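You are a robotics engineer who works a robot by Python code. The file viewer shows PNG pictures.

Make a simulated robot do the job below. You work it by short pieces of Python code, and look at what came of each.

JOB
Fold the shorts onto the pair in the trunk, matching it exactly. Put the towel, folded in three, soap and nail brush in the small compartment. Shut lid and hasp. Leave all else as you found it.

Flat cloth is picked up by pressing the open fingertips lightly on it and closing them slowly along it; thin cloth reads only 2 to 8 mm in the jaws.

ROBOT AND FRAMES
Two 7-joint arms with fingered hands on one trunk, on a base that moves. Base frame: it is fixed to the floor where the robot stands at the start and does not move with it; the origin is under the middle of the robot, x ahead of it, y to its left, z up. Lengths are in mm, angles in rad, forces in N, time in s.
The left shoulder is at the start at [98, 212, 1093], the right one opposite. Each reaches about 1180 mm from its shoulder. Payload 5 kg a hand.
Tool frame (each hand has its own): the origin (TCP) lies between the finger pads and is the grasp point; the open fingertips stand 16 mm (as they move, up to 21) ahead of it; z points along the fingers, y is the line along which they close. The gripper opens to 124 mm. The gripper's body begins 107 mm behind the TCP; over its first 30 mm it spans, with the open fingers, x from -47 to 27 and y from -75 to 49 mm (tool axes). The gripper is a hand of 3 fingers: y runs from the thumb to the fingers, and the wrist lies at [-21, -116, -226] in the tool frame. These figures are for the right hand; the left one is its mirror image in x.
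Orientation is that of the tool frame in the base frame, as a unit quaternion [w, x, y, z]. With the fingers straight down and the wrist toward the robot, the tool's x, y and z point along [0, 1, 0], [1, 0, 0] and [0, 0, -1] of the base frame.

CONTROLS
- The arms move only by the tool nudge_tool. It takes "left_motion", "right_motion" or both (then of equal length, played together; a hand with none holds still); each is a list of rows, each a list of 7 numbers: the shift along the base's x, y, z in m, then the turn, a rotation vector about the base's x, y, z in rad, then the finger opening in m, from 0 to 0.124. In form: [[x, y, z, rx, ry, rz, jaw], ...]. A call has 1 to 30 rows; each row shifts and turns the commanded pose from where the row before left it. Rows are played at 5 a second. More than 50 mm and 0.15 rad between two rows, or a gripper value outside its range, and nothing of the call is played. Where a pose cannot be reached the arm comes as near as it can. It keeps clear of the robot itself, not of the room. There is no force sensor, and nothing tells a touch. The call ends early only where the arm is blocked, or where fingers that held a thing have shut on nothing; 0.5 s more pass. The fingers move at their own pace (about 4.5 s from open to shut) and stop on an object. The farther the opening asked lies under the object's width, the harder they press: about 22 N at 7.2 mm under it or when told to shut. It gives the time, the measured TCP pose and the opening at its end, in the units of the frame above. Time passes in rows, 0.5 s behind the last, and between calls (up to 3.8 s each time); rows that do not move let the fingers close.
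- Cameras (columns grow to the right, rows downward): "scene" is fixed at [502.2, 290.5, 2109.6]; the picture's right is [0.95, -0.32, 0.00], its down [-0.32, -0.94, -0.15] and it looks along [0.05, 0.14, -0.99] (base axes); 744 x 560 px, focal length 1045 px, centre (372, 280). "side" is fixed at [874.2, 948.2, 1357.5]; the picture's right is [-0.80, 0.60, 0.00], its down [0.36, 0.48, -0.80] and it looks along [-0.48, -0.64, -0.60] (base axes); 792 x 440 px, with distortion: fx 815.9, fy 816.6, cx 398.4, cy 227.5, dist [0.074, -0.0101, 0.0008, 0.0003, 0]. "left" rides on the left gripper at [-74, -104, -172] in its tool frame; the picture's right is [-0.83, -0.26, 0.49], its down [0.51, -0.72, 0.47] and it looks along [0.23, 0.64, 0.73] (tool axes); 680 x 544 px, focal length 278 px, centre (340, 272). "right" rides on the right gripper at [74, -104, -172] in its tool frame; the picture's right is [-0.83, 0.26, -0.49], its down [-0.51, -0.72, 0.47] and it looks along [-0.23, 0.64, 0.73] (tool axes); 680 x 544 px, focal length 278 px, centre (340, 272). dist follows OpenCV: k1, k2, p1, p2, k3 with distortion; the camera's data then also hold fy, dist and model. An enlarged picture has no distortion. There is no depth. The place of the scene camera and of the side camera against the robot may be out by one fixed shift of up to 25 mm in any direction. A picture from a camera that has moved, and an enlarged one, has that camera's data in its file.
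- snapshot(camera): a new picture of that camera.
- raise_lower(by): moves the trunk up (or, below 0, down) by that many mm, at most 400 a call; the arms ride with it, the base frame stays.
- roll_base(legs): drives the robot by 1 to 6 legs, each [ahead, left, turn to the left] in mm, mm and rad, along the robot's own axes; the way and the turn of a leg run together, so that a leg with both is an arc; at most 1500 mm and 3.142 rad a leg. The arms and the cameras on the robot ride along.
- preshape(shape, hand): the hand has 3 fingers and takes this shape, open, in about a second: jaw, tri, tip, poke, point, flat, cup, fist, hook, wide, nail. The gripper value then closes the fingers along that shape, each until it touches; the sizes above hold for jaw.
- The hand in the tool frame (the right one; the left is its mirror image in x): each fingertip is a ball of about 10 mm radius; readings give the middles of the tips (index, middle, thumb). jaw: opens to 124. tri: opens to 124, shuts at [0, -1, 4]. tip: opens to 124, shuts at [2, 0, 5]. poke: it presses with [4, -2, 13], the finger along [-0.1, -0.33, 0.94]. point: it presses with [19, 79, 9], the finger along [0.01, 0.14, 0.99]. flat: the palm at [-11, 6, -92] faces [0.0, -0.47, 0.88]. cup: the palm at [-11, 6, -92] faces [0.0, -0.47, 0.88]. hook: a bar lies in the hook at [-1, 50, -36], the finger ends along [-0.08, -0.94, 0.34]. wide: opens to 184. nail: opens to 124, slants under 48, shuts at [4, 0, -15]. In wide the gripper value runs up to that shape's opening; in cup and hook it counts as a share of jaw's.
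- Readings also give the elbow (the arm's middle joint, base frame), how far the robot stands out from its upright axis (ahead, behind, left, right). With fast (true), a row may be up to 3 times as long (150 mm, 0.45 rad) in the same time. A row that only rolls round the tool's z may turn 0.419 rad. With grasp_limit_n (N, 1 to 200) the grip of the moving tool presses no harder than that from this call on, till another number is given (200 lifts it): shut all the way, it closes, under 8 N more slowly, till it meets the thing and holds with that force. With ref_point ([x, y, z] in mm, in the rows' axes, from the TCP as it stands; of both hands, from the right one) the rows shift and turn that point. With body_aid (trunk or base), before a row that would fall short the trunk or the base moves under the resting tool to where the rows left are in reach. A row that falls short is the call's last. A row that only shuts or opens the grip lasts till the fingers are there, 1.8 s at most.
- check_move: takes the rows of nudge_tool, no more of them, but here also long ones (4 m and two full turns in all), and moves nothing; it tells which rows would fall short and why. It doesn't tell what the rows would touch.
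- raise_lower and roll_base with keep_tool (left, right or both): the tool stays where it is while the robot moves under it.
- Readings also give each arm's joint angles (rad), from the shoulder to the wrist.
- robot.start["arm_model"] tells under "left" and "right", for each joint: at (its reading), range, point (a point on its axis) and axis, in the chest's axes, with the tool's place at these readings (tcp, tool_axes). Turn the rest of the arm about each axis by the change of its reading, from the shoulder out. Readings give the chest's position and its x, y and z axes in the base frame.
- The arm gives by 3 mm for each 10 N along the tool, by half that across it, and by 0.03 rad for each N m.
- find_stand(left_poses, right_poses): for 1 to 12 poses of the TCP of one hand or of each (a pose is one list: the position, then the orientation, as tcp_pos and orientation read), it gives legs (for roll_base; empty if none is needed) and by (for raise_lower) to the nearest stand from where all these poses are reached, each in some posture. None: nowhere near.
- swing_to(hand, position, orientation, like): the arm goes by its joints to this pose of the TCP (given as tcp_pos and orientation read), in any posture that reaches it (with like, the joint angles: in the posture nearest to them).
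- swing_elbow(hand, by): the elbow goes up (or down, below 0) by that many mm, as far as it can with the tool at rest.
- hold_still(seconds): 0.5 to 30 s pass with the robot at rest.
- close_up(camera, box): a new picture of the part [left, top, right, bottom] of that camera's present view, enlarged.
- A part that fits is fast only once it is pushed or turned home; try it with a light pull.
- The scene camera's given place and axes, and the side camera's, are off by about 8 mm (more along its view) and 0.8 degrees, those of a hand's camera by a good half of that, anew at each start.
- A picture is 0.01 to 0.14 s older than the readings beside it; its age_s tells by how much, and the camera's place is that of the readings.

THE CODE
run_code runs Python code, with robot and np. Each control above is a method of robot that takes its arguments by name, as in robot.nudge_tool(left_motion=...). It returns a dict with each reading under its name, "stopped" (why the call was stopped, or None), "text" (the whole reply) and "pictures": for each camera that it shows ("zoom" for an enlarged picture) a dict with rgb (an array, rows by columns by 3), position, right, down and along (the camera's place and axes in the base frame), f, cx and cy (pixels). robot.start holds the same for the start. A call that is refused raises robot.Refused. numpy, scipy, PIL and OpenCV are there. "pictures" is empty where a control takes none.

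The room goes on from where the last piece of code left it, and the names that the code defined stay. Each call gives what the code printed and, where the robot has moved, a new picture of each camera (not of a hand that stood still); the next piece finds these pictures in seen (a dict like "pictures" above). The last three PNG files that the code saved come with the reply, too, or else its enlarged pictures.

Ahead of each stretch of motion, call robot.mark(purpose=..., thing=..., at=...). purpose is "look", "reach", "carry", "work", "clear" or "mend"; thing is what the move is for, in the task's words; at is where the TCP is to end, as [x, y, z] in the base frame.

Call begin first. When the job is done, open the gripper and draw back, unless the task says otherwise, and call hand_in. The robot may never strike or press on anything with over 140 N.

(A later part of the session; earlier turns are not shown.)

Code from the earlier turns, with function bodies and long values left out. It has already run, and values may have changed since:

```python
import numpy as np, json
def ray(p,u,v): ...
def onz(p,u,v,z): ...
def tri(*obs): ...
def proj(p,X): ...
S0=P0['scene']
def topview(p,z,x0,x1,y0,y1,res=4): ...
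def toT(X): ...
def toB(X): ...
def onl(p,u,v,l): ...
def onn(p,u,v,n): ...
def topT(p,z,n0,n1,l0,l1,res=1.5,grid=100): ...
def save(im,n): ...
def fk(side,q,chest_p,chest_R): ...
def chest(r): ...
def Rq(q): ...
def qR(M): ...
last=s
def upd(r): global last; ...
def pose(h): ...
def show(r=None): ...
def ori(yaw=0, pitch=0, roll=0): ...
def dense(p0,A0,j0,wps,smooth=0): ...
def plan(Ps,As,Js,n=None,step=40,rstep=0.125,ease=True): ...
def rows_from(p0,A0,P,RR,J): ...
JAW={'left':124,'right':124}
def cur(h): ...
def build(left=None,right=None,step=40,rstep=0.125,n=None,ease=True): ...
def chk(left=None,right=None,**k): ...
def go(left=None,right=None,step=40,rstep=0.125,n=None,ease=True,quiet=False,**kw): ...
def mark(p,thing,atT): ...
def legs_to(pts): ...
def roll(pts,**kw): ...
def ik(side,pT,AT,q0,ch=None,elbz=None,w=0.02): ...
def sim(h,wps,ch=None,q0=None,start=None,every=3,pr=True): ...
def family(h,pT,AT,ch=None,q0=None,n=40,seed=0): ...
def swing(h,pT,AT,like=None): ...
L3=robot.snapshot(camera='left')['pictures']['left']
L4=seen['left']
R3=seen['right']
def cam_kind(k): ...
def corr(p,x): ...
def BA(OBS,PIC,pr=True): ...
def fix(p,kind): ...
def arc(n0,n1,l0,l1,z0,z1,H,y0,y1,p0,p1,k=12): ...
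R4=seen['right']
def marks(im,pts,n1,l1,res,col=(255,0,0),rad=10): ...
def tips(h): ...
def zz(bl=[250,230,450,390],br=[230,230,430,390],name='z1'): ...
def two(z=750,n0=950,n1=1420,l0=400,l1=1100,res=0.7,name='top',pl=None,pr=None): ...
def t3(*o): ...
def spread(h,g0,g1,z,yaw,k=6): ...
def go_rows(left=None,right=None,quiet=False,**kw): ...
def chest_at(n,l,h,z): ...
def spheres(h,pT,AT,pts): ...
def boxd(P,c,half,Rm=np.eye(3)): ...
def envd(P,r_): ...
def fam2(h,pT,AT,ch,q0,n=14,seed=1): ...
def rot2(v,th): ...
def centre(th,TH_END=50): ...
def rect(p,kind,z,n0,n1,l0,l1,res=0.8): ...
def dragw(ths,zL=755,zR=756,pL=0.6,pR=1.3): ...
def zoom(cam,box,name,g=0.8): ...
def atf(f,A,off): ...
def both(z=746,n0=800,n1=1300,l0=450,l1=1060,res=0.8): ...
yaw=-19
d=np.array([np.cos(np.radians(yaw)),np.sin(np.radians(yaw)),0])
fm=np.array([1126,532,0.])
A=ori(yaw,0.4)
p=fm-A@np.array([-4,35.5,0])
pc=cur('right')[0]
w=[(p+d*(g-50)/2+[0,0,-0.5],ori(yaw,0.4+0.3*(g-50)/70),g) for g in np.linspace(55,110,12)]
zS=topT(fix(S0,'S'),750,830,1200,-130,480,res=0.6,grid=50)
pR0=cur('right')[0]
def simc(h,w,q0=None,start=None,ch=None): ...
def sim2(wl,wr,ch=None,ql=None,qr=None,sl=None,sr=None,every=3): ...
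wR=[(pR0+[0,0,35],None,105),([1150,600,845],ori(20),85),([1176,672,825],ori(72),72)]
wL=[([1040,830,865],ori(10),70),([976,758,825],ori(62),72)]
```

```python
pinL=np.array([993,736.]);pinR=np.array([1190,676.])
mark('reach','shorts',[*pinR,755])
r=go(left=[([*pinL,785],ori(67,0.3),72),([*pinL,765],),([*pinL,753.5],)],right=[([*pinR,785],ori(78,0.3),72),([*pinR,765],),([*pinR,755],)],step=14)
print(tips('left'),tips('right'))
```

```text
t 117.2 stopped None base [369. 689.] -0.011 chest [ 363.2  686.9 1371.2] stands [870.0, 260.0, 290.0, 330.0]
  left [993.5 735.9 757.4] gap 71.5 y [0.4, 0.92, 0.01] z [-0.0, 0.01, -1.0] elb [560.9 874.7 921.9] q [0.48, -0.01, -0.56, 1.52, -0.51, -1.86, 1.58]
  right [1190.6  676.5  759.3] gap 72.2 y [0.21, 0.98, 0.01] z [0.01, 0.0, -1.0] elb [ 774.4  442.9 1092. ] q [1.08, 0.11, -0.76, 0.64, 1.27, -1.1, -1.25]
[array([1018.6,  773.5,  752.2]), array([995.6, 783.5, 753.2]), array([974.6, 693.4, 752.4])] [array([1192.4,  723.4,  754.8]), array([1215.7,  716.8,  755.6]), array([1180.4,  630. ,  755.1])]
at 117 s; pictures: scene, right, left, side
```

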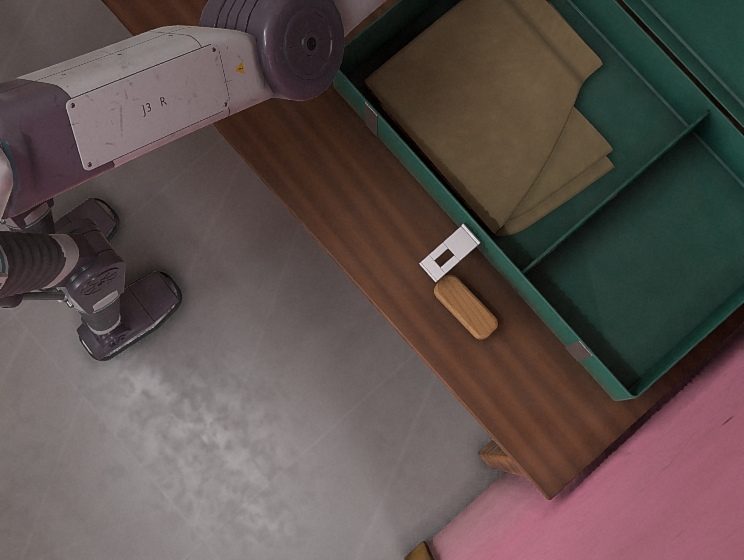

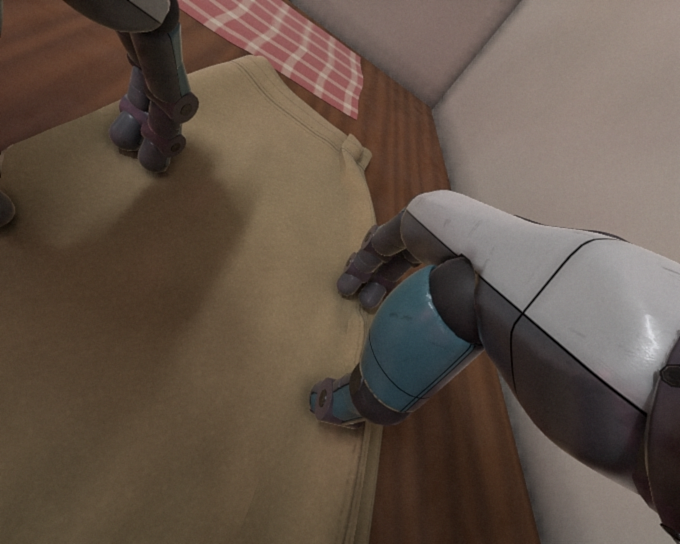

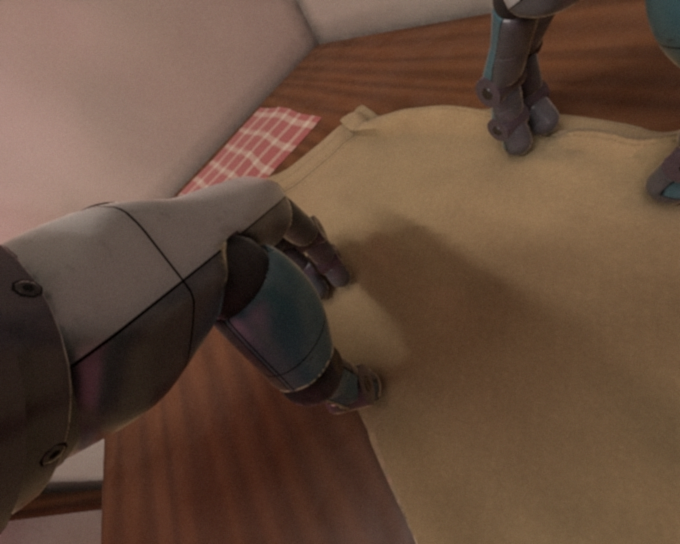

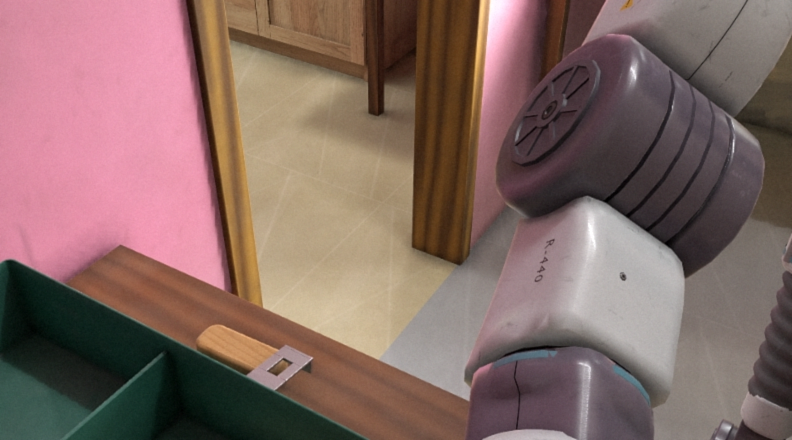

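```python
mark('work','shorts',[*pinR,753])
gs=[72]+list(range(68,-1,-4))
r=go_rows(left=[([*pinL,751.5],None,g) for g in gs]+[(None,None,0)],right=[([*pinR,753],None,g) for g in gs]+[(None,None,0)])
print(r['left_fingertips'],r['right_fingertips'])
z1=zoom('right',[0,0,300,240],'z1');z2=zoom('left',[440,40,680,232],'z2')
```

```text
t 122.9 stopped None base [369. 689.] -0.011 chest [ 363.4  687.2 1370.9] stands [870.0, 260.0, 290.0, 330.0]
  left [994.5 737.  756.8] gap 13.6 y [0.39, 0.92, 0.01] z [0.0, 0.01, -1.0] elb [561.  874.7 921. ] q [0.48, -0.0, -0.56, 1.52, -0.51, -1.85, 1.58]
  right [1191.4  678.7  759. ] gap 16.8 y [0.21, 0.98, 0.01] z [0.01, 0.01, -1.0] elb [ 773.1  443.3 1091.1] q [1.08, 0.11, -0.76, 0.64, 1.27, -1.1, -1.25]
[[-7.7, 13.9, 4.4], [15.5, 15.9, 4.2], [-1.1, -9.4, 1.5]] [[8.2, 14.9, 4.2], [-16.4, 18.1, 3.9], [1.7, -10.7, 1.2]]
at 123 s; pictures: scene, right, left, side, z1.png, z2.png
```

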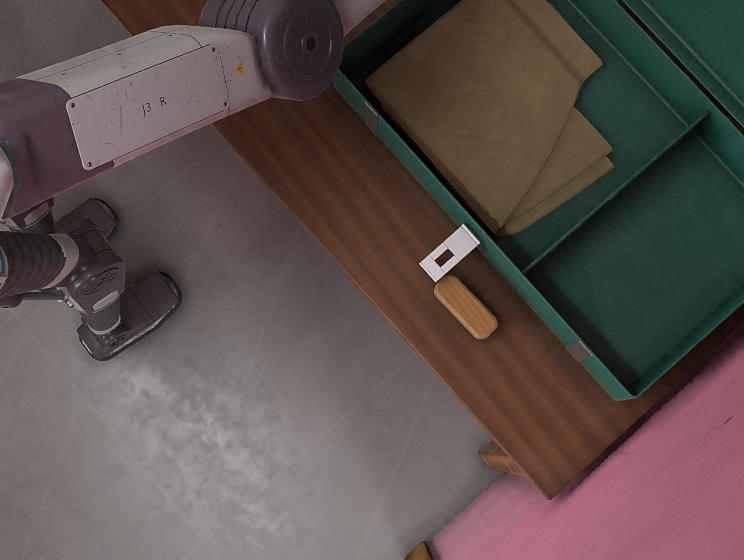

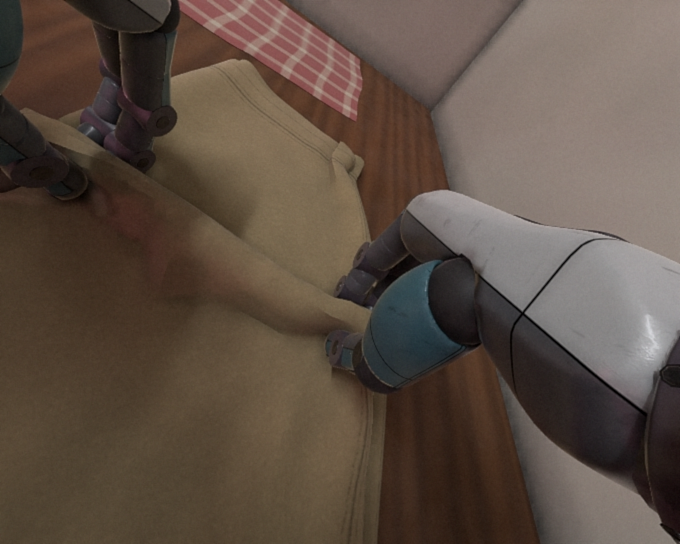

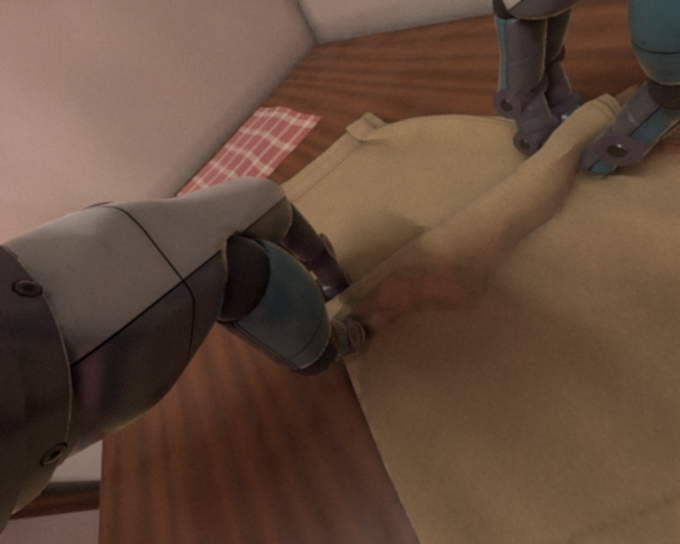

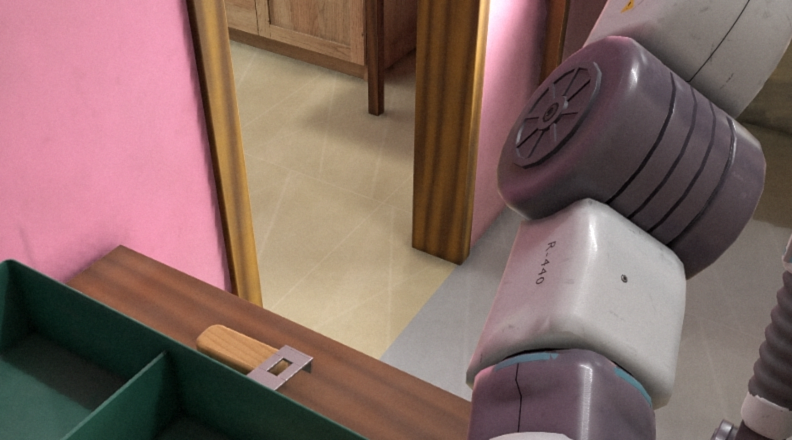

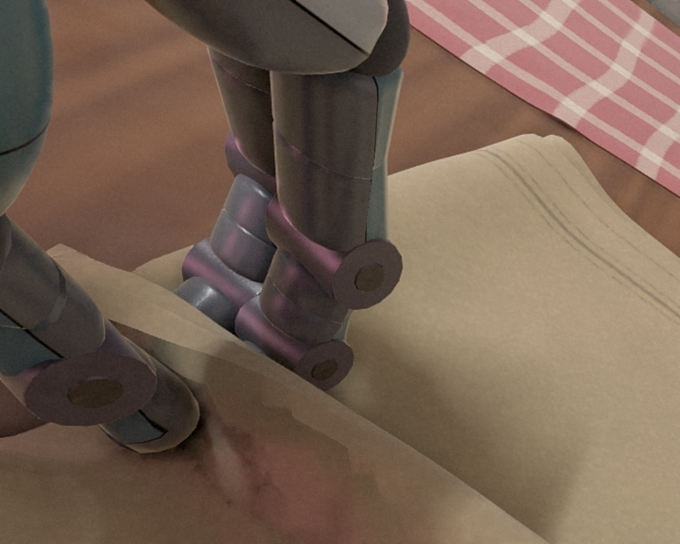

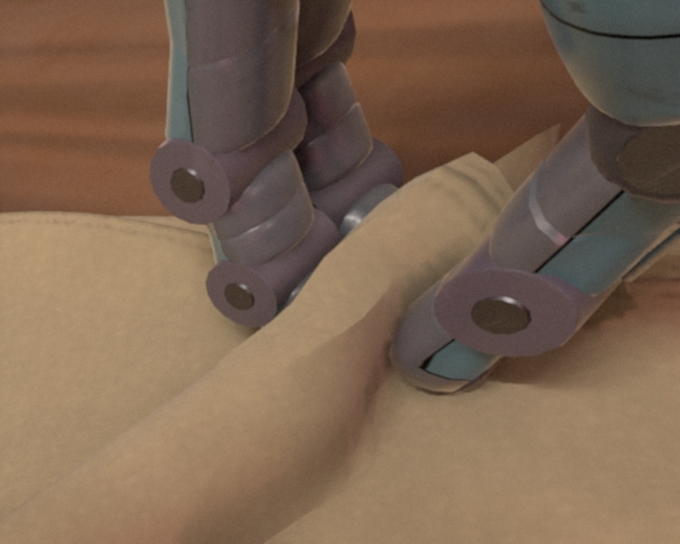

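```python
cen0=(pinL+pinR)/2;half=(pinR-pinL)/2
def hold(c,z,th,pitch=0,dz=1.5,sp=1.0):
    v=rot2(half*sp,th)
    return ([*(np.array(c)-v),z],ori(67-th,pitch)),([*(np.array(c)+v),z+dz],ori(78-th,pitch))
def seq(lst):
    H=[hold(*a) for a in lst];return [h[0] for h in H],[h[1] for h in H]
path=[((1091,706),780,1),((1086,706),835,8),((1075,704),920,26),((1062,700),1010,48),((1050,695),1080,65),((1045,690),1125,73)]
wl,wr=seq(path)
ql,qr=sim2(wl,wr,every=2)
mark('carry','shorts',wr[-1][0])
r=go(left=wl[:2],right=wr[:2],step=14)
z1=zoom('right',[230,200,480,400],'z1');z2=zoom('left',[440,40,680,232],'z2')
```

```text
0 err 0.0 0.0 arms 31 L {} [560. 877. 921.] [0.48, -0.0, -0.56, 1.56, -0.5, -1.87, 1.56] R {'lid': 41} [ 770.  432. 1090.] [1.07, 0.13, -0.77, 0.7, 1.26, -1.12, -1.19]
2 err 0.0 0.0 arms 30 L {} [572. 910. 926.] [0.51, 0.07, -0.57, 1.74, -0.44, -1.93, 1.37] R {} [ 747.  370. 1075.] [1.02, 0.26, -0.76, 1.05, 1.15, -1.15, -0.83]
4 err 0.0 0.0 arms 29 L {} [589. 952. 936.] [0.55, 0.16, -0.56, 1.89, -0.32, -1.93, 1.16] R {} [ 721.  322. 1066.] [0.96, 0.37, -0.72, 1.35, 1.0, -1.19, -0.43]
6 err 0.0 0.0 arms 26 L {} [611. 985. 953.] [0.6, 0.23, -0.53, 1.98, -0.16, -1.91, 0.96] R {} [ 703.  294. 1061.] [0.92, 0.43, -0.68, 1.58, 0.83, -1.28, -0.07]
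8 err 0.0 0.0 arms 29 L {} [ 637. 1012.  975.] [0.67, 0.28, -0.48, 2.03, 0.03, -1.88, 0.77] R {} [ 694.  280. 1061.] [0.91, 0.46, -0.63, 1.76, 0.69, -1.43, 0.23]
10 err 0.0 0.0 arms 29 L {} [ 669. 1028. 1002.] [0.76, 0.31, -0.43, 2.04, 0.22, -1.87, 0.59] R {} [ 697.  279. 1065.] [0.92, 0.46, -0.6, 1.92, 0.57, -1.63, 0.49]
12 err 0.0 0.0 arms 31 L {} [ 702. 1029. 1031.] [0.85, 0.31, -0.4, 2.02, 0.37, -1.88, 0.46] R {} [ 713.  286. 1077.] [0.96, 0.44, -0.58, 2.0, 0.51, -1.81, 0.65]
t 126.2 stopped None base [369. 689.] -0.011 chest [ 365.4  687.  1370.8] stands [860.0, 260.0, 300.0, 400.0]
  left [993.4 750.  835.5] gap 13.0 y [0.51, 0.86, -0.0] z [-0.0, -0.0, -1.0] elb [571.3 903.9 924. ] q [0.5, 0.06, -0.56, 1.72, -0.46, -1.94, 1.4]
  right [1181.4  662.6  838.2] gap 15.4 y [0.34, 0.94, -0.0] z [0.01, -0.0, -1.0] elb [ 752.8  372.7 1078.8] q [1.03, 0.26, -0.78, 1.03, 1.18, -1.14, -0.87]
at 126 s; pictures: scene, right, left, side, z1.png, z2.png
```

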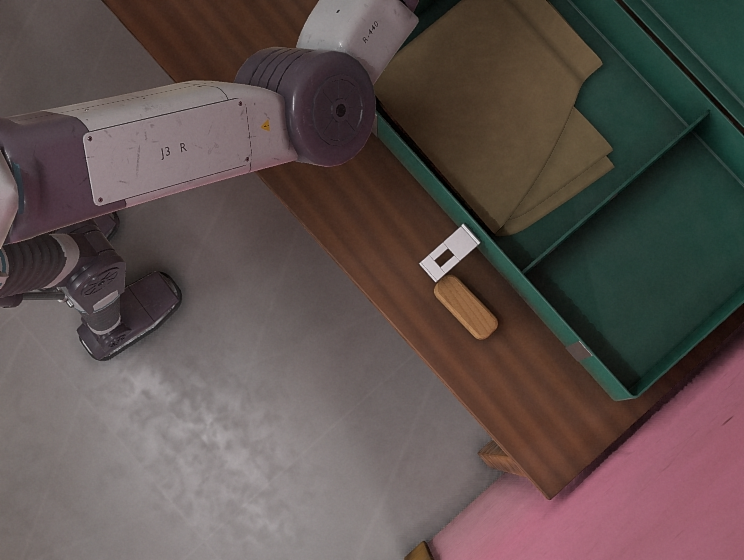

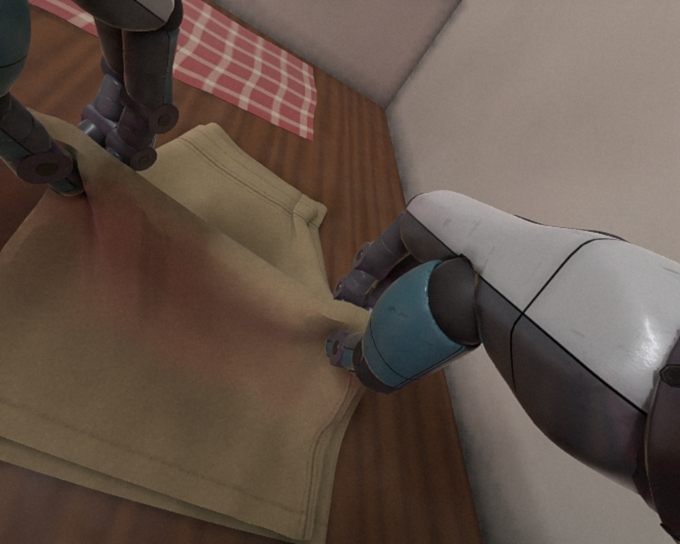

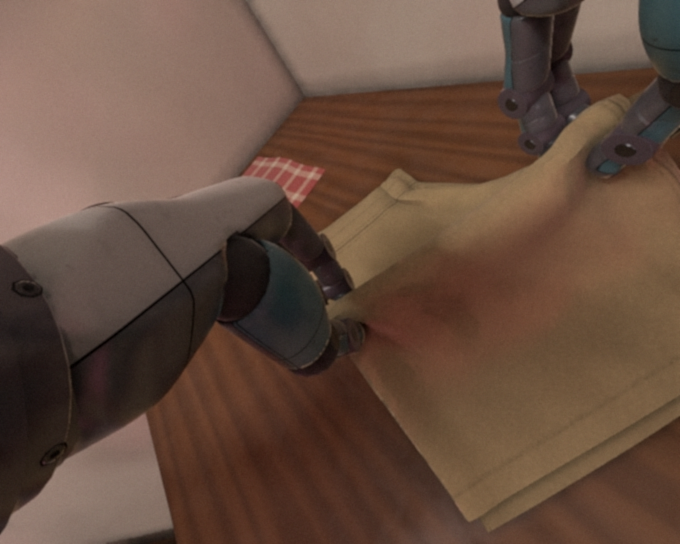

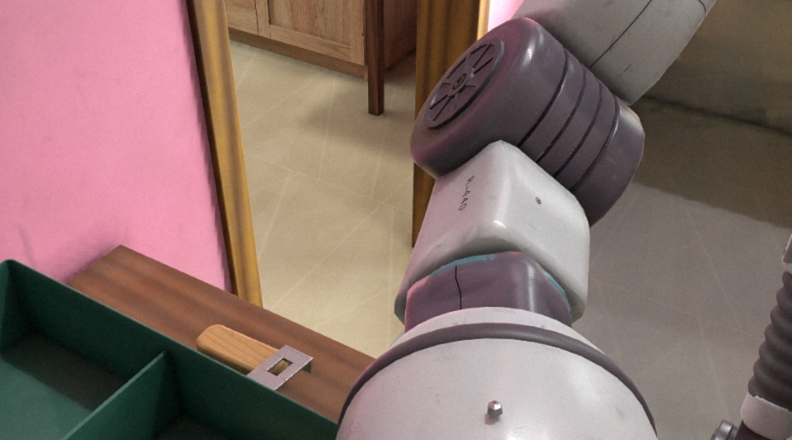

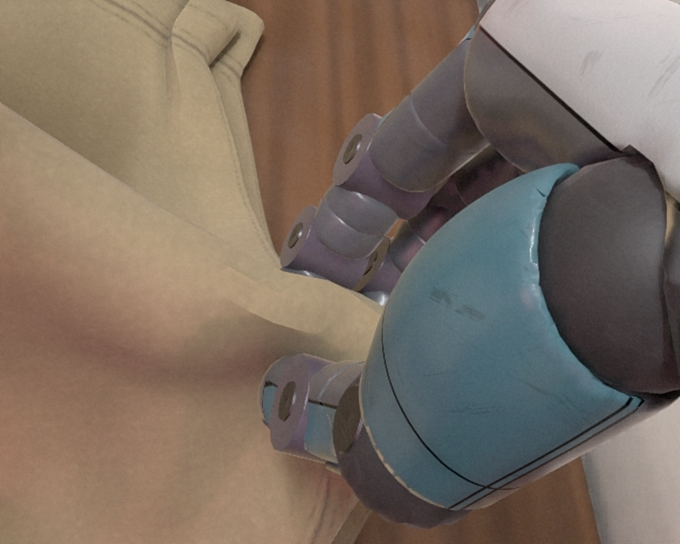

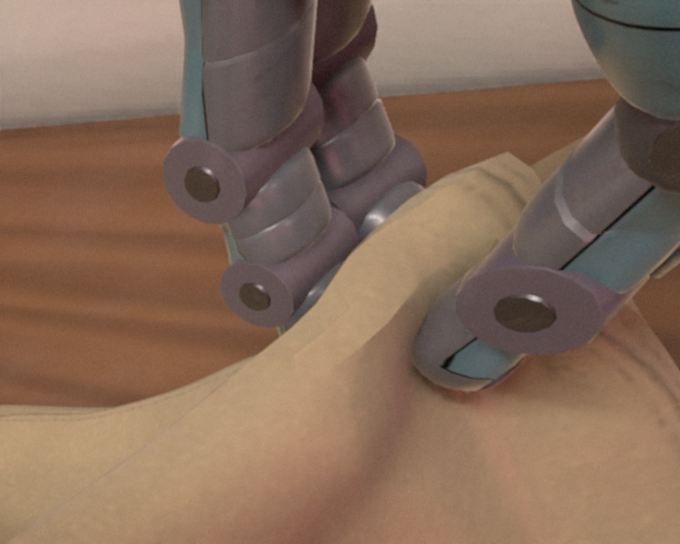

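```python
r=go(left=wl[2:],right=wr[2:],step=24,rstep=0.085)
```

```text
t 129.8 stopped None base [369. 689.] -0.011 chest [ 365.3  687.1 1371. ] stands [750.0, 260.0, 420.0, 500.0]
  left [1045.   793.3 1125. ] gap 9.4 y [0.99, -0.11, 0.0] z [0.0, 0.0, -1.0] elb [ 701.4 1026.7 1029.2] q [0.85, 0.3, -0.39, 2.02, 0.37, -1.89, 0.44]
  right [1047.   587.8 1127. ] gap 14.9 y [1.0, 0.09, 0.0] z [0.0, -0.01, -1.0] elb [ 718.4  269.9 1094. ] q [1.0, 0.48, -0.64, 2.0, 0.55, -1.79, 0.7]
at 130 s; pictures: scene, right, left, side
```

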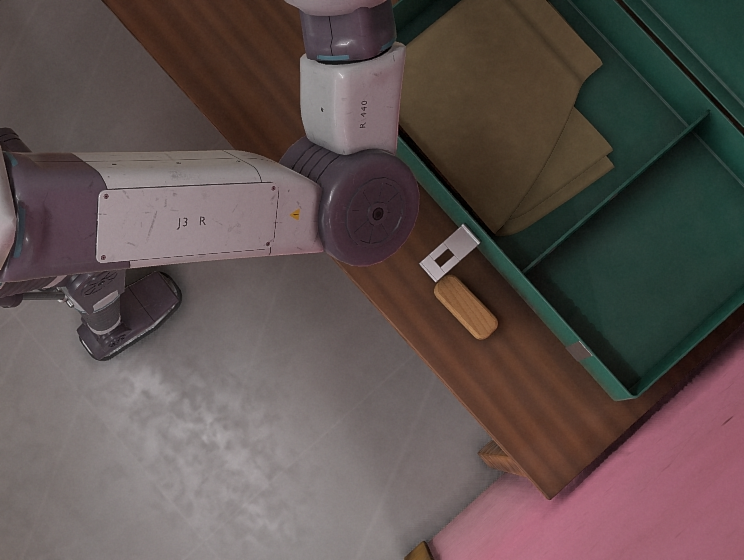

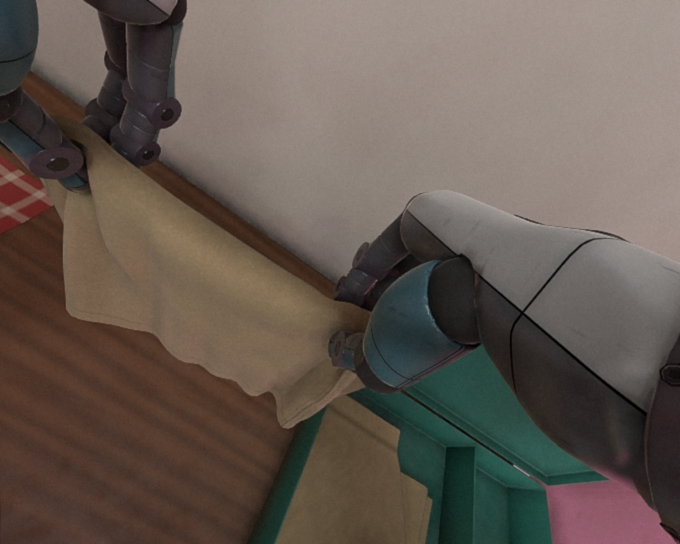

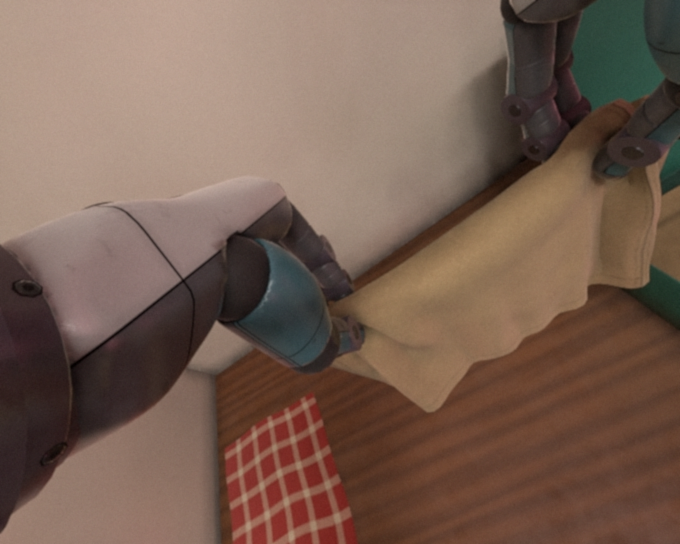

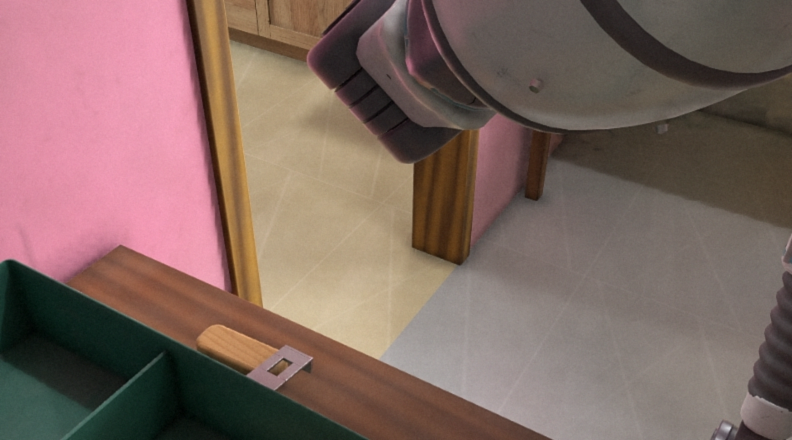

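```python
Lh=seen['left'];Rh=seen['right']
z1=zoom('right',[0,90,400,440],'z1');z2=zoom('left',[300,80,680,430],'z2')
print('hem L corner',t3((Lh,'L',431,412),(Rh,'R',68,315)))
print('hem R corner',t3((Lh,'L',645,288),(Rh,'R',285,429)))
print('hem mid',t3((Lh,'L',472,364),(Rh,'R',153,333)),t3((Lh,'L',586,302),(Rh,'R',247,396)))
```

```text
hem L corner (array([1002.7,  794.2,  952.5]), [0.5, 0.5])
hem R corner (array([1008.8,  542.7,  934. ]), [1.0, 1.0])
hem mid (array([1027.1,  727.1,  942.6]), [0.6, 0.6]) (array([1011.2,  608.8,  981.4]), [1.3, 1.3])
at 134 s; pictures: z1.png, z2.png
```

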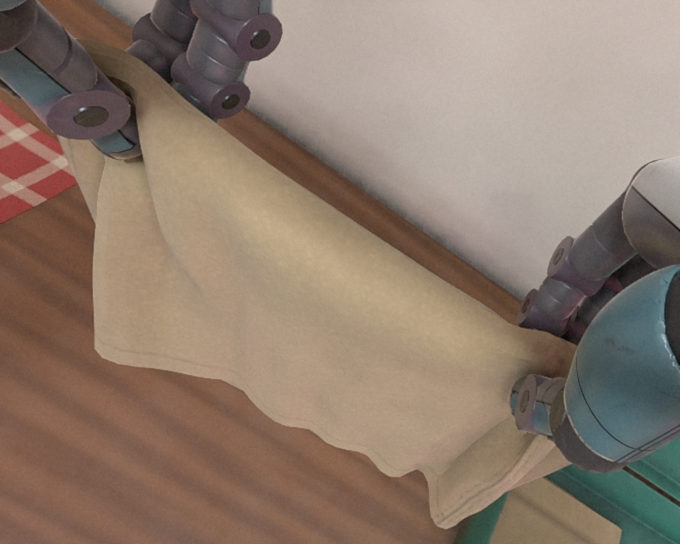

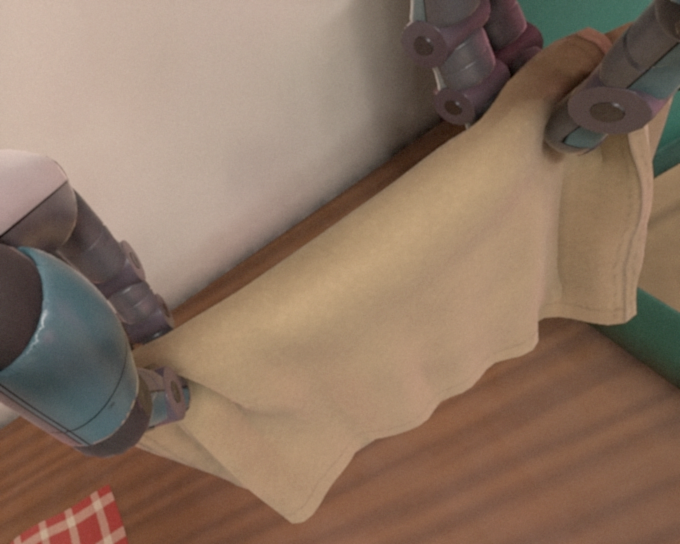

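```python
ch=chest_at(369,490,0,1371)
sh=np.array([0,-199,0.])
sl=(cur('left')[0]+sh,cur('left')[1]);sr=(cur('right')[0]+sh,cur('right')[1])
lay=[((1080,400),1135,73.5),((1125,301),1125,73.7),((1140,301),1040,73.7),((1105,301),1000,73.7),((1100,301),940,73.7),((1000,301),855,73.7),((922,301),790,73.7)]
wl,wr=seq(lay)
_=sim2(wl,wr,ch=ch,sl=sl,sr=sr,every=2)
```

```text
0 err 0.0 0.0 arms 31 L {} [ 710.  815. 1033.] [0.86, 0.27, -0.42, 1.99, 0.34, -1.89, 0.46] R {} [ 713.   58. 1096.] [0.97, 0.52, -0.61, 2.0, 0.58, -1.77, 0.68]
2 err 0.0 0.0 arms 31 L {} [ 740.  764. 1051.] [0.94, 0.17, -0.51, 1.87, 0.28, -1.87, 0.49] R {} [ 697.   22. 1110.] [0.96, 0.6, -0.53, 1.94, 0.65, -1.7, 0.59]
4 err 0.0 0.0 arms 31 L {} [ 760.  715. 1069.] [0.99, 0.07, -0.57, 1.72, 0.23, -1.81, 0.53] R {} [ 682.   -6. 1120.] [0.95, 0.67, -0.48, 1.84, 0.7, -1.61, 0.48]
6 err 0.0 0.0 arms 31 L {} [ 757.  694. 1065.] [0.99, 0.03, -0.62, 1.61, 0.19, -1.7, 0.54] R {} [ 667.  -13. 1112.] [0.91, 0.69, -0.46, 1.76, 0.7, -1.51, 0.41]
8 err 0.0 0.0 arms 31 L {} [ 728.  704. 1033.] [0.9, 0.05, -0.65, 1.61, 0.15, -1.61, 0.56] R {} [ 638.  -16. 1086.] [0.81, 0.7, -0.47, 1.75, 0.66, -1.4, 0.42]
10 err 0.0 0.0 arms 31 L {} [ 693.  716. 1000.] [0.8, 0.08, -0.68, 1.62, 0.11, -1.53, 0.59] R {} [ 602.  -20. 1061.] [0.69, 0.71, -0.48, 1.77, 0.61, -1.3, 0.44]
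12 err 0.0 0.0 arms 31 L {} [647. 732. 968.] [0.68, 0.11, -0.72, 1.7, 0.06, -1.49, 0.63] R {} [ 551.  -35. 1045.] [0.55, 0.75, -0.47, 1.85, 0.56, -1.23, 0.49]
14 err 0.0 0.0 arms 31 L {'trunk': 38} [597. 749. 940.] [0.57, 0.15, -0.77, 1.78, -0.01, -1.46, 0.68] R {'trunk': 40, 'rightw': 30} [ 496.  -50. 1036.] [0.39, 0.79, -0.45, 1.93, 0.49, -1.16, 0.55]
16 err 0.0 0.0 arms 31 L {'trunk': -10} [545. 765. 920.] [0.45, 0.19, -0.81, 1.84, -0.08, -1.41, 0.74] R {'trunk': -8, 'rightw': 20} [ 441.  -60. 1032.] [0.23, 0.82, -0.44, 1.99, 0.41, -1.07, 0.6]
17 err 0.0 0.0 arms 31 L {'trunk': -22} [533. 769. 916.] [0.42, 0.2, -0.83, 1.85, -0.1, -1.4, 0.75] R {'trunk': -20, 'rightw': 19} [ 428.  -61. 1032.] [0.19, 0.82, -0.44, 2.0, 0.39, -1.05, 0.62]
at 134 s; pictures: none, as the robot has not moved
```

```python
mark('carry','shorts',hold((1120,301),1075,73.7)[1][0])
r=roll([(369,530,0)])
pl,Al=pose('left');pr_,Ar=pose('right');print(np.linalg.norm(pl-pr_),np.linalg.norm(half)*2)
wl,wr=seq([((1075,430),1135,73.5),((1110,320),1130,73.7),((1120,301),1075,73.7)])
r=go(left=wl,right=wr,step=24)
```

```text
legs [[0.96, -158.87, 0.01]]
t 135.6 stopped None base [371. 532.] 0.004 chest [ 365.5  525.2 1371.2] stands [750.0, 260.0, 420.0, 500.0]
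  left [1043.1  640.7 1124.4] gap 9.4 y [1.0, -0.09, -0.0] z [-0.0, 0.01, -1.0] elb [ 696.8  872.  1029.1] q [0.85, 0.3, -0.39, 2.02, 0.36, -1.89, 0.44]
  right [1048.4  435.1 1126.6] gap 14.9 y [1.0, 0.1, 0.0] z [0.0, -0.01, -1.0] elb [ 724.   115.1 1094.1] q [1.0, 0.48, -0.64, 2.0, 0.55, -1.78, 0.7]
205.66499459071787 205.93445559206452
t 139.6 stopped None base [371. 532.] 0.004 chest [ 365.3  527.6 1371.2] stands [820.0, 260.0, 360.0, 620.0]
  left [1121.9  405.  1076.1] gap 9.4 y [0.99, -0.12, -0.0] z [-0.0, 0.0, -1.0] elb [ 803.8  799.2 1144. ] q [1.21, 0.18, -1.0, 1.59, 0.47, -1.6, 0.89]
  right [1118.8  199.8 1077. ] gap 14.7 y [1.0, 0.08, -0.0] z [-0.0, 0.0, -1.0] elb [ 641.7    4.5 1109. ] q [0.86, 0.74, -0.41, 1.77, 0.74, -1.47, 0.37]
at 140 s; pictures: scene, right, left, side
```

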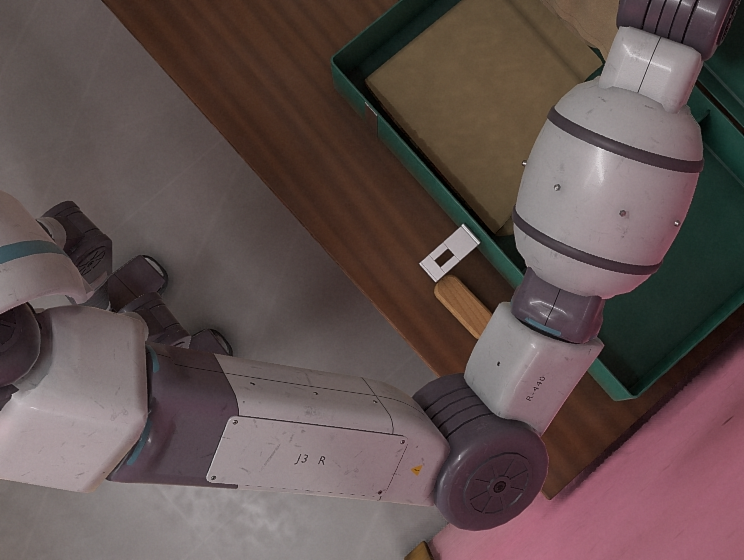

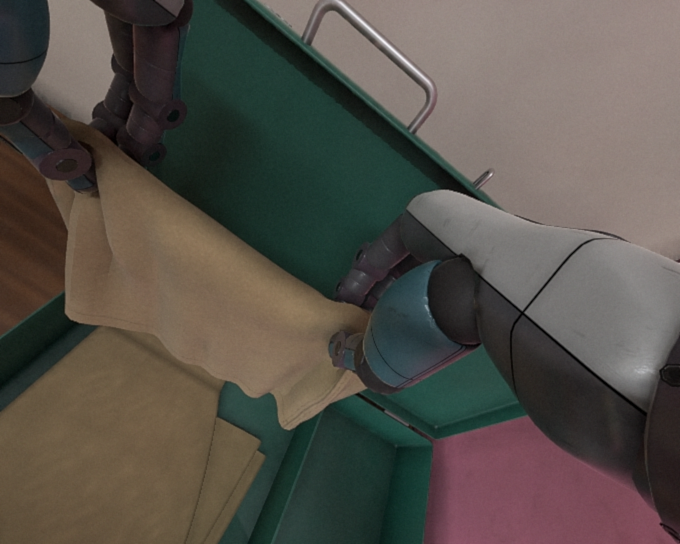

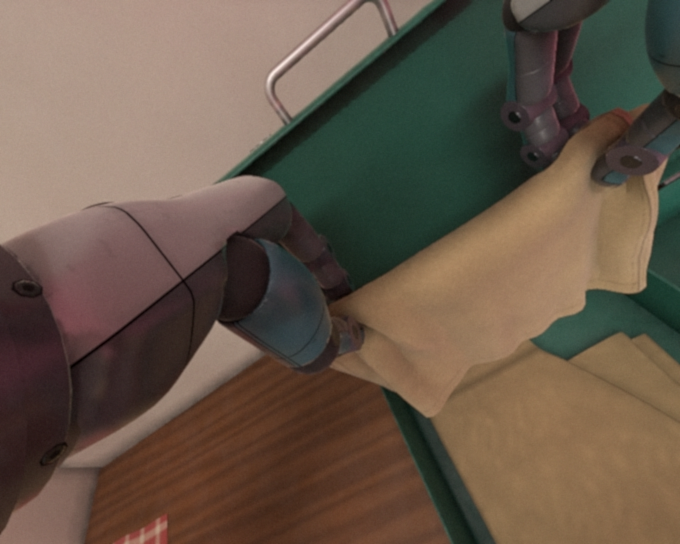

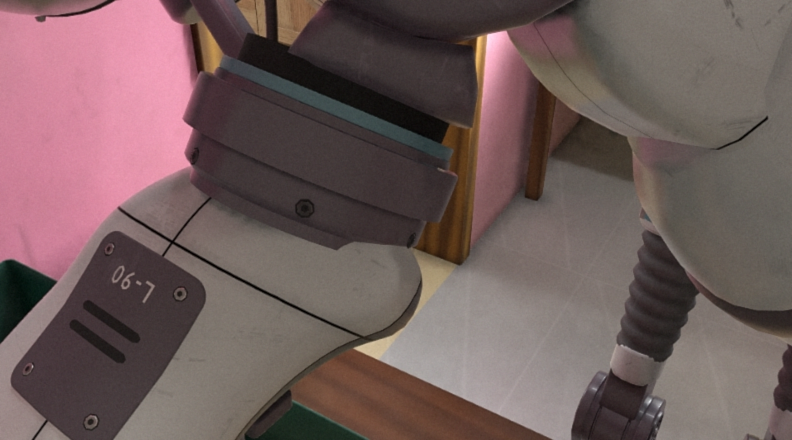

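```python
Lh=seen['left'];Rh=seen['right'];Sh=seen['scene']
z1=zoom('scene',[500,0,660,120],'z1');z2=zoom('left',[300,290,500,450],'z2');z3=zoom('right',[0,130,300,400],'z3')
print('hem L corner',t3((Lh,'L',432,416),(Rh,'R',67,316)))
print('hem R corner',t3((Lh,'L',644,291),(Rh,'R',285,430)))
print('model hem1',t3((Lh,'L',621,333),(Rh,'R',260,440)),'hem2',t3((Lh,'L',646,334),(Rh,'R',265,457)),'notch',t3((Lh,'L',568,361),(Rh,'R',217,417)))
print(toT(onz(fix(Lh,'L'),621,333,748)),toT(onz(fix(Rh,'R'),260,440,748)))
for uv in [(433,420),(480,520)]: print('model left edge',toT(onz(fix(Lh,'L'),*uv,752)))
for uv in [(0,415),(90,332)]: print('model left edge R',toT(onz(fix(Rh,'R'),*uv,752)))
print('left pinch edge',t3((Lh,'L',335,368),(Rh,'R',47,183)))
```

```text
hem L corner (array([1073.7,  405.5,  912. ]), [1.0, 1.0])
hem R corner (array([1080.3,  157.1,  884.7]), [0.9, 0.9])
model hem1 (array([1080.8,  141.8,  726.4]), [0.0, 0.0]) hem2 (array([1064.4,  123.5,  729.9]), [1.0, 1.0]) notch (array([1082.8,  219.8,  723.1]), [0.5, 0.5])
[1077.9  150.2  748. ] [1077.8  146.9  748. ]
model left edge [1099.2  434.6  752. ]
model left edge [978.1 444.6 752. ]
model left edge R [985.3 434.1 752. ]
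model left edge R [1098.7  435.4  752. ]
left pinch edge (array([1124.5,  443.8, 1022.1]), [2.2, 2.2])
at 140 s; pictures: z1.png, z2.png, z3.png
```

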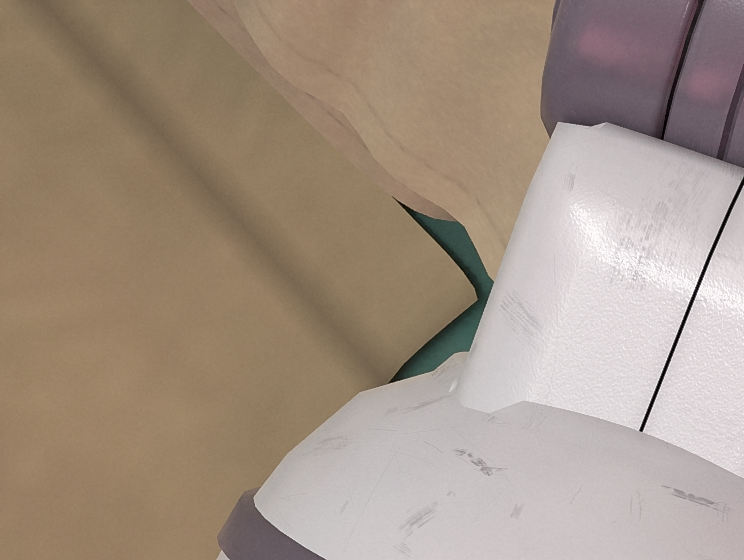

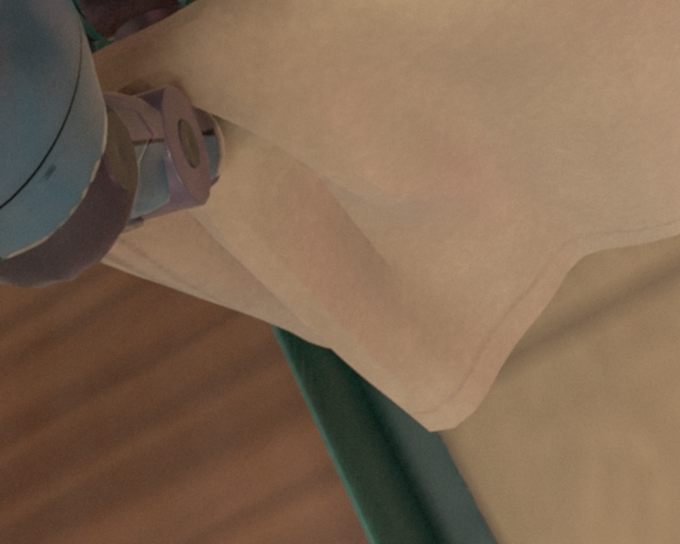

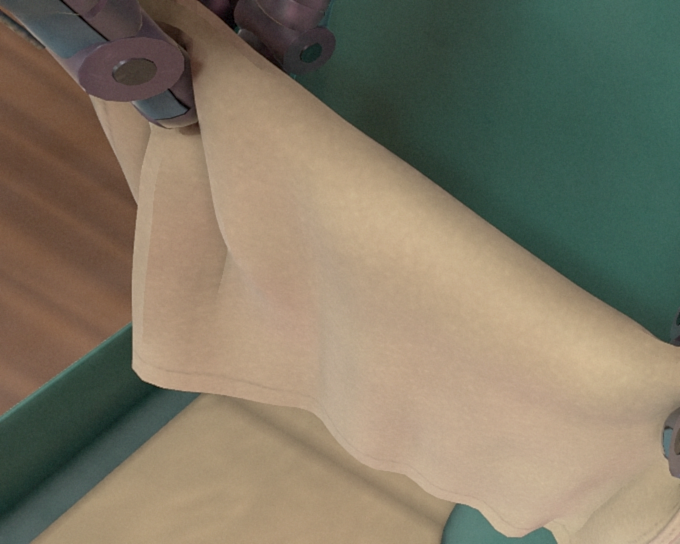

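```python
print(toT(onz(fix(Sh,'S'),592.5,46,817)),toT(onz(fix(Sh,'S'),545,4,817)))
cl=299
wl,wr=seq([((1146,cl),1040,73.7),((1147,cl),1014,73.7),((1112,cl),997,73.7),((1108,cl),977,73.7),((1118,cl),958,73.7)])
mark('carry','shorts',hold((922,cl),790,73.7)[1][0])
r=go(left=wl,right=wr,step=12)
Lh=robot.snapshot(camera='left')['pictures']['left'];Rh=robot.snapshot(camera='right')['pictures']['right']
z1=zoom('scene',[480,0,680,150],'z1')
```

```text
[1126.9  257.8  817. ] [1120.1  340.5  817. ]
t 143.8 stopped None base [371. 532.] 0.004 chest [ 365.   527.6 1371.1] stands [820.0, 260.0, 360.0, 610.0]
  left [1119.2  403.   959.4] gap 9.4 y [0.99, -0.12, 0.0] z [0.0, -0.0, -1.0] elb [ 771.6  802.9 1092.1] q [1.09, 0.19, -1.06, 1.52, 0.37, -1.43, 0.91]
  right [1116.6  198.2  959.6] gap 14.7 y [1.0, 0.08, -0.0] z [-0.0, 0.0, -1.0] elb [ 604.5   11.8 1067.6] q [0.72, 0.72, -0.43, 1.7, 0.66, -1.28, 0.36]
at 144 s; pictures: scene, right, left, side, z1.png
```

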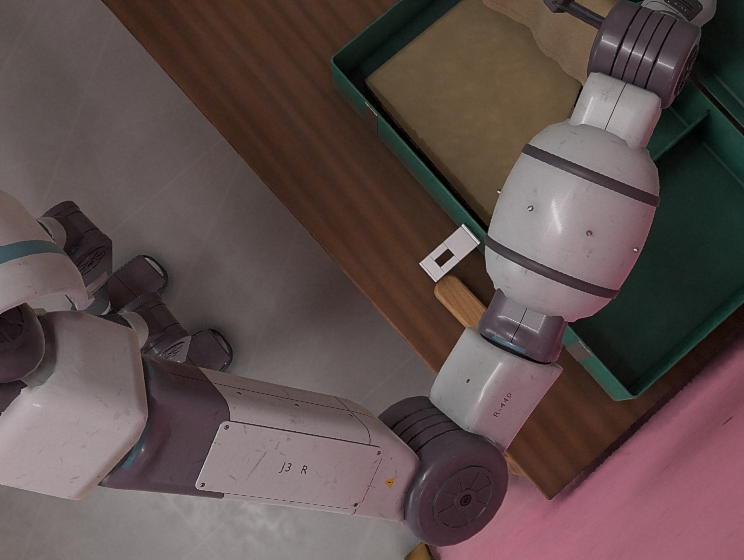

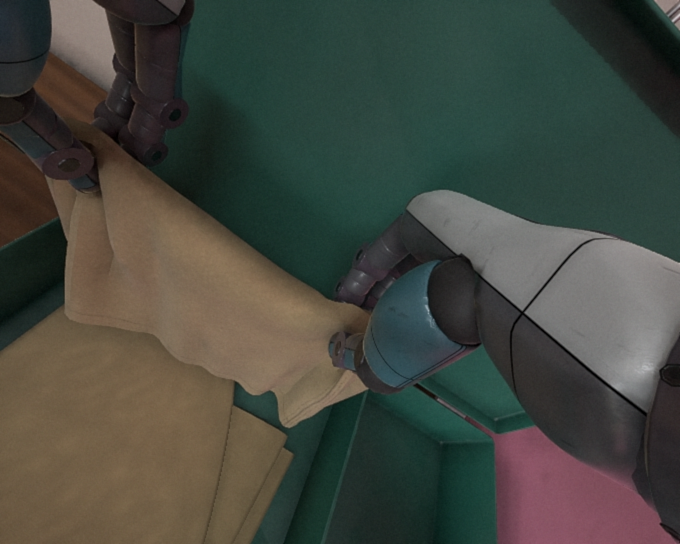

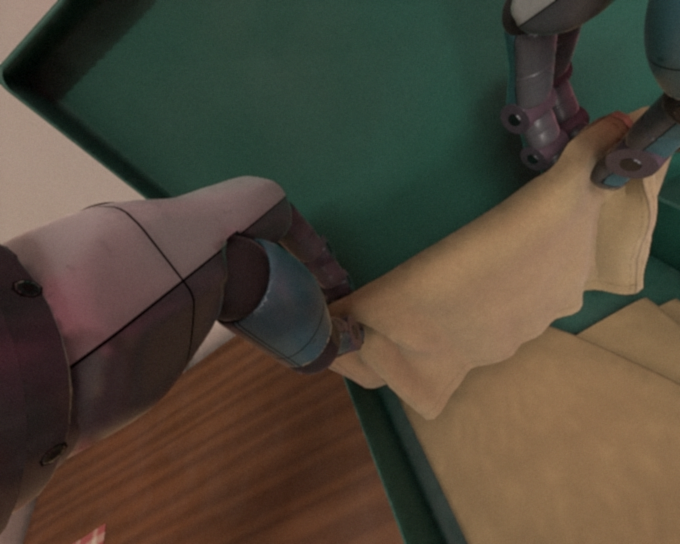

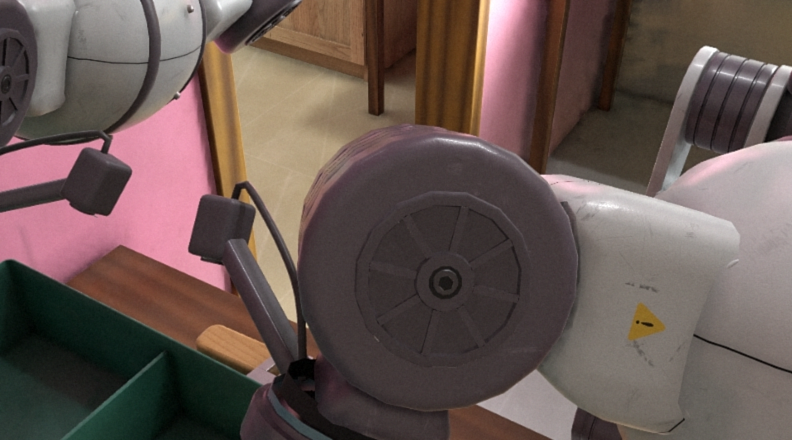

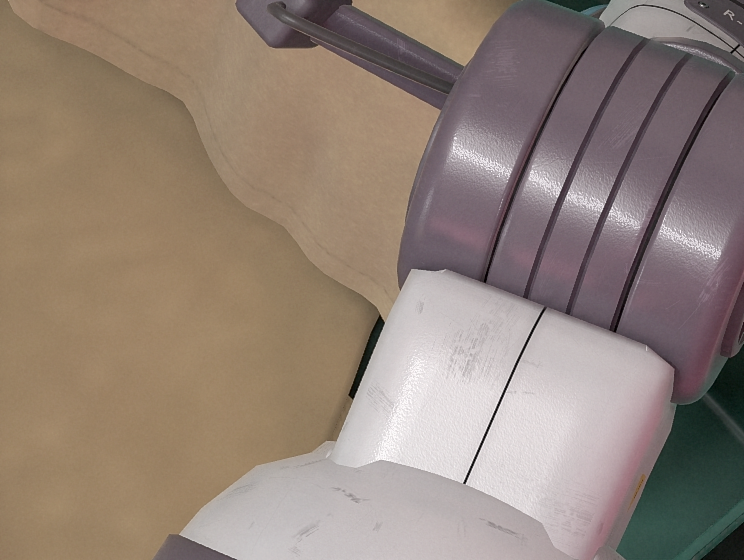

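```python
wl,wr=seq([((1116,cl),943,73.7),((1085,cl),925,73.7),((1040,cl),895,73.7),((1005,cl),868,73.7)])
r=go(left=wl,right=wr,step=14)
z1=zoom('scene',[380,0,680,226],'z1')
```

```text
t 148.0 stopped None base [371. 532.] 0.004 chest [ 365.1  527.6 1371.2] stands [700.0, 260.0, 390.0, 650.0]
  left [1006.2  403.8  869.9] gap 9.4 y [0.99, -0.12, 0.0] z [0.0, 0.0, -1.0] elb [ 710.7  835.5 1030.1] q [0.91, 0.27, -1.15, 1.73, 0.22, -1.46, 1.05]
  right [1003.6  198.6  870.5] gap 14.7 y [1.0, 0.08, 0.0] z [0.0, 0.0, -1.0] elb [ 493.   -25.1 1049. ] q [0.4, 0.82, -0.39, 1.91, 0.57, -1.14, 0.48]
at 148 s; pictures: scene, right, left, side, z1.png
```

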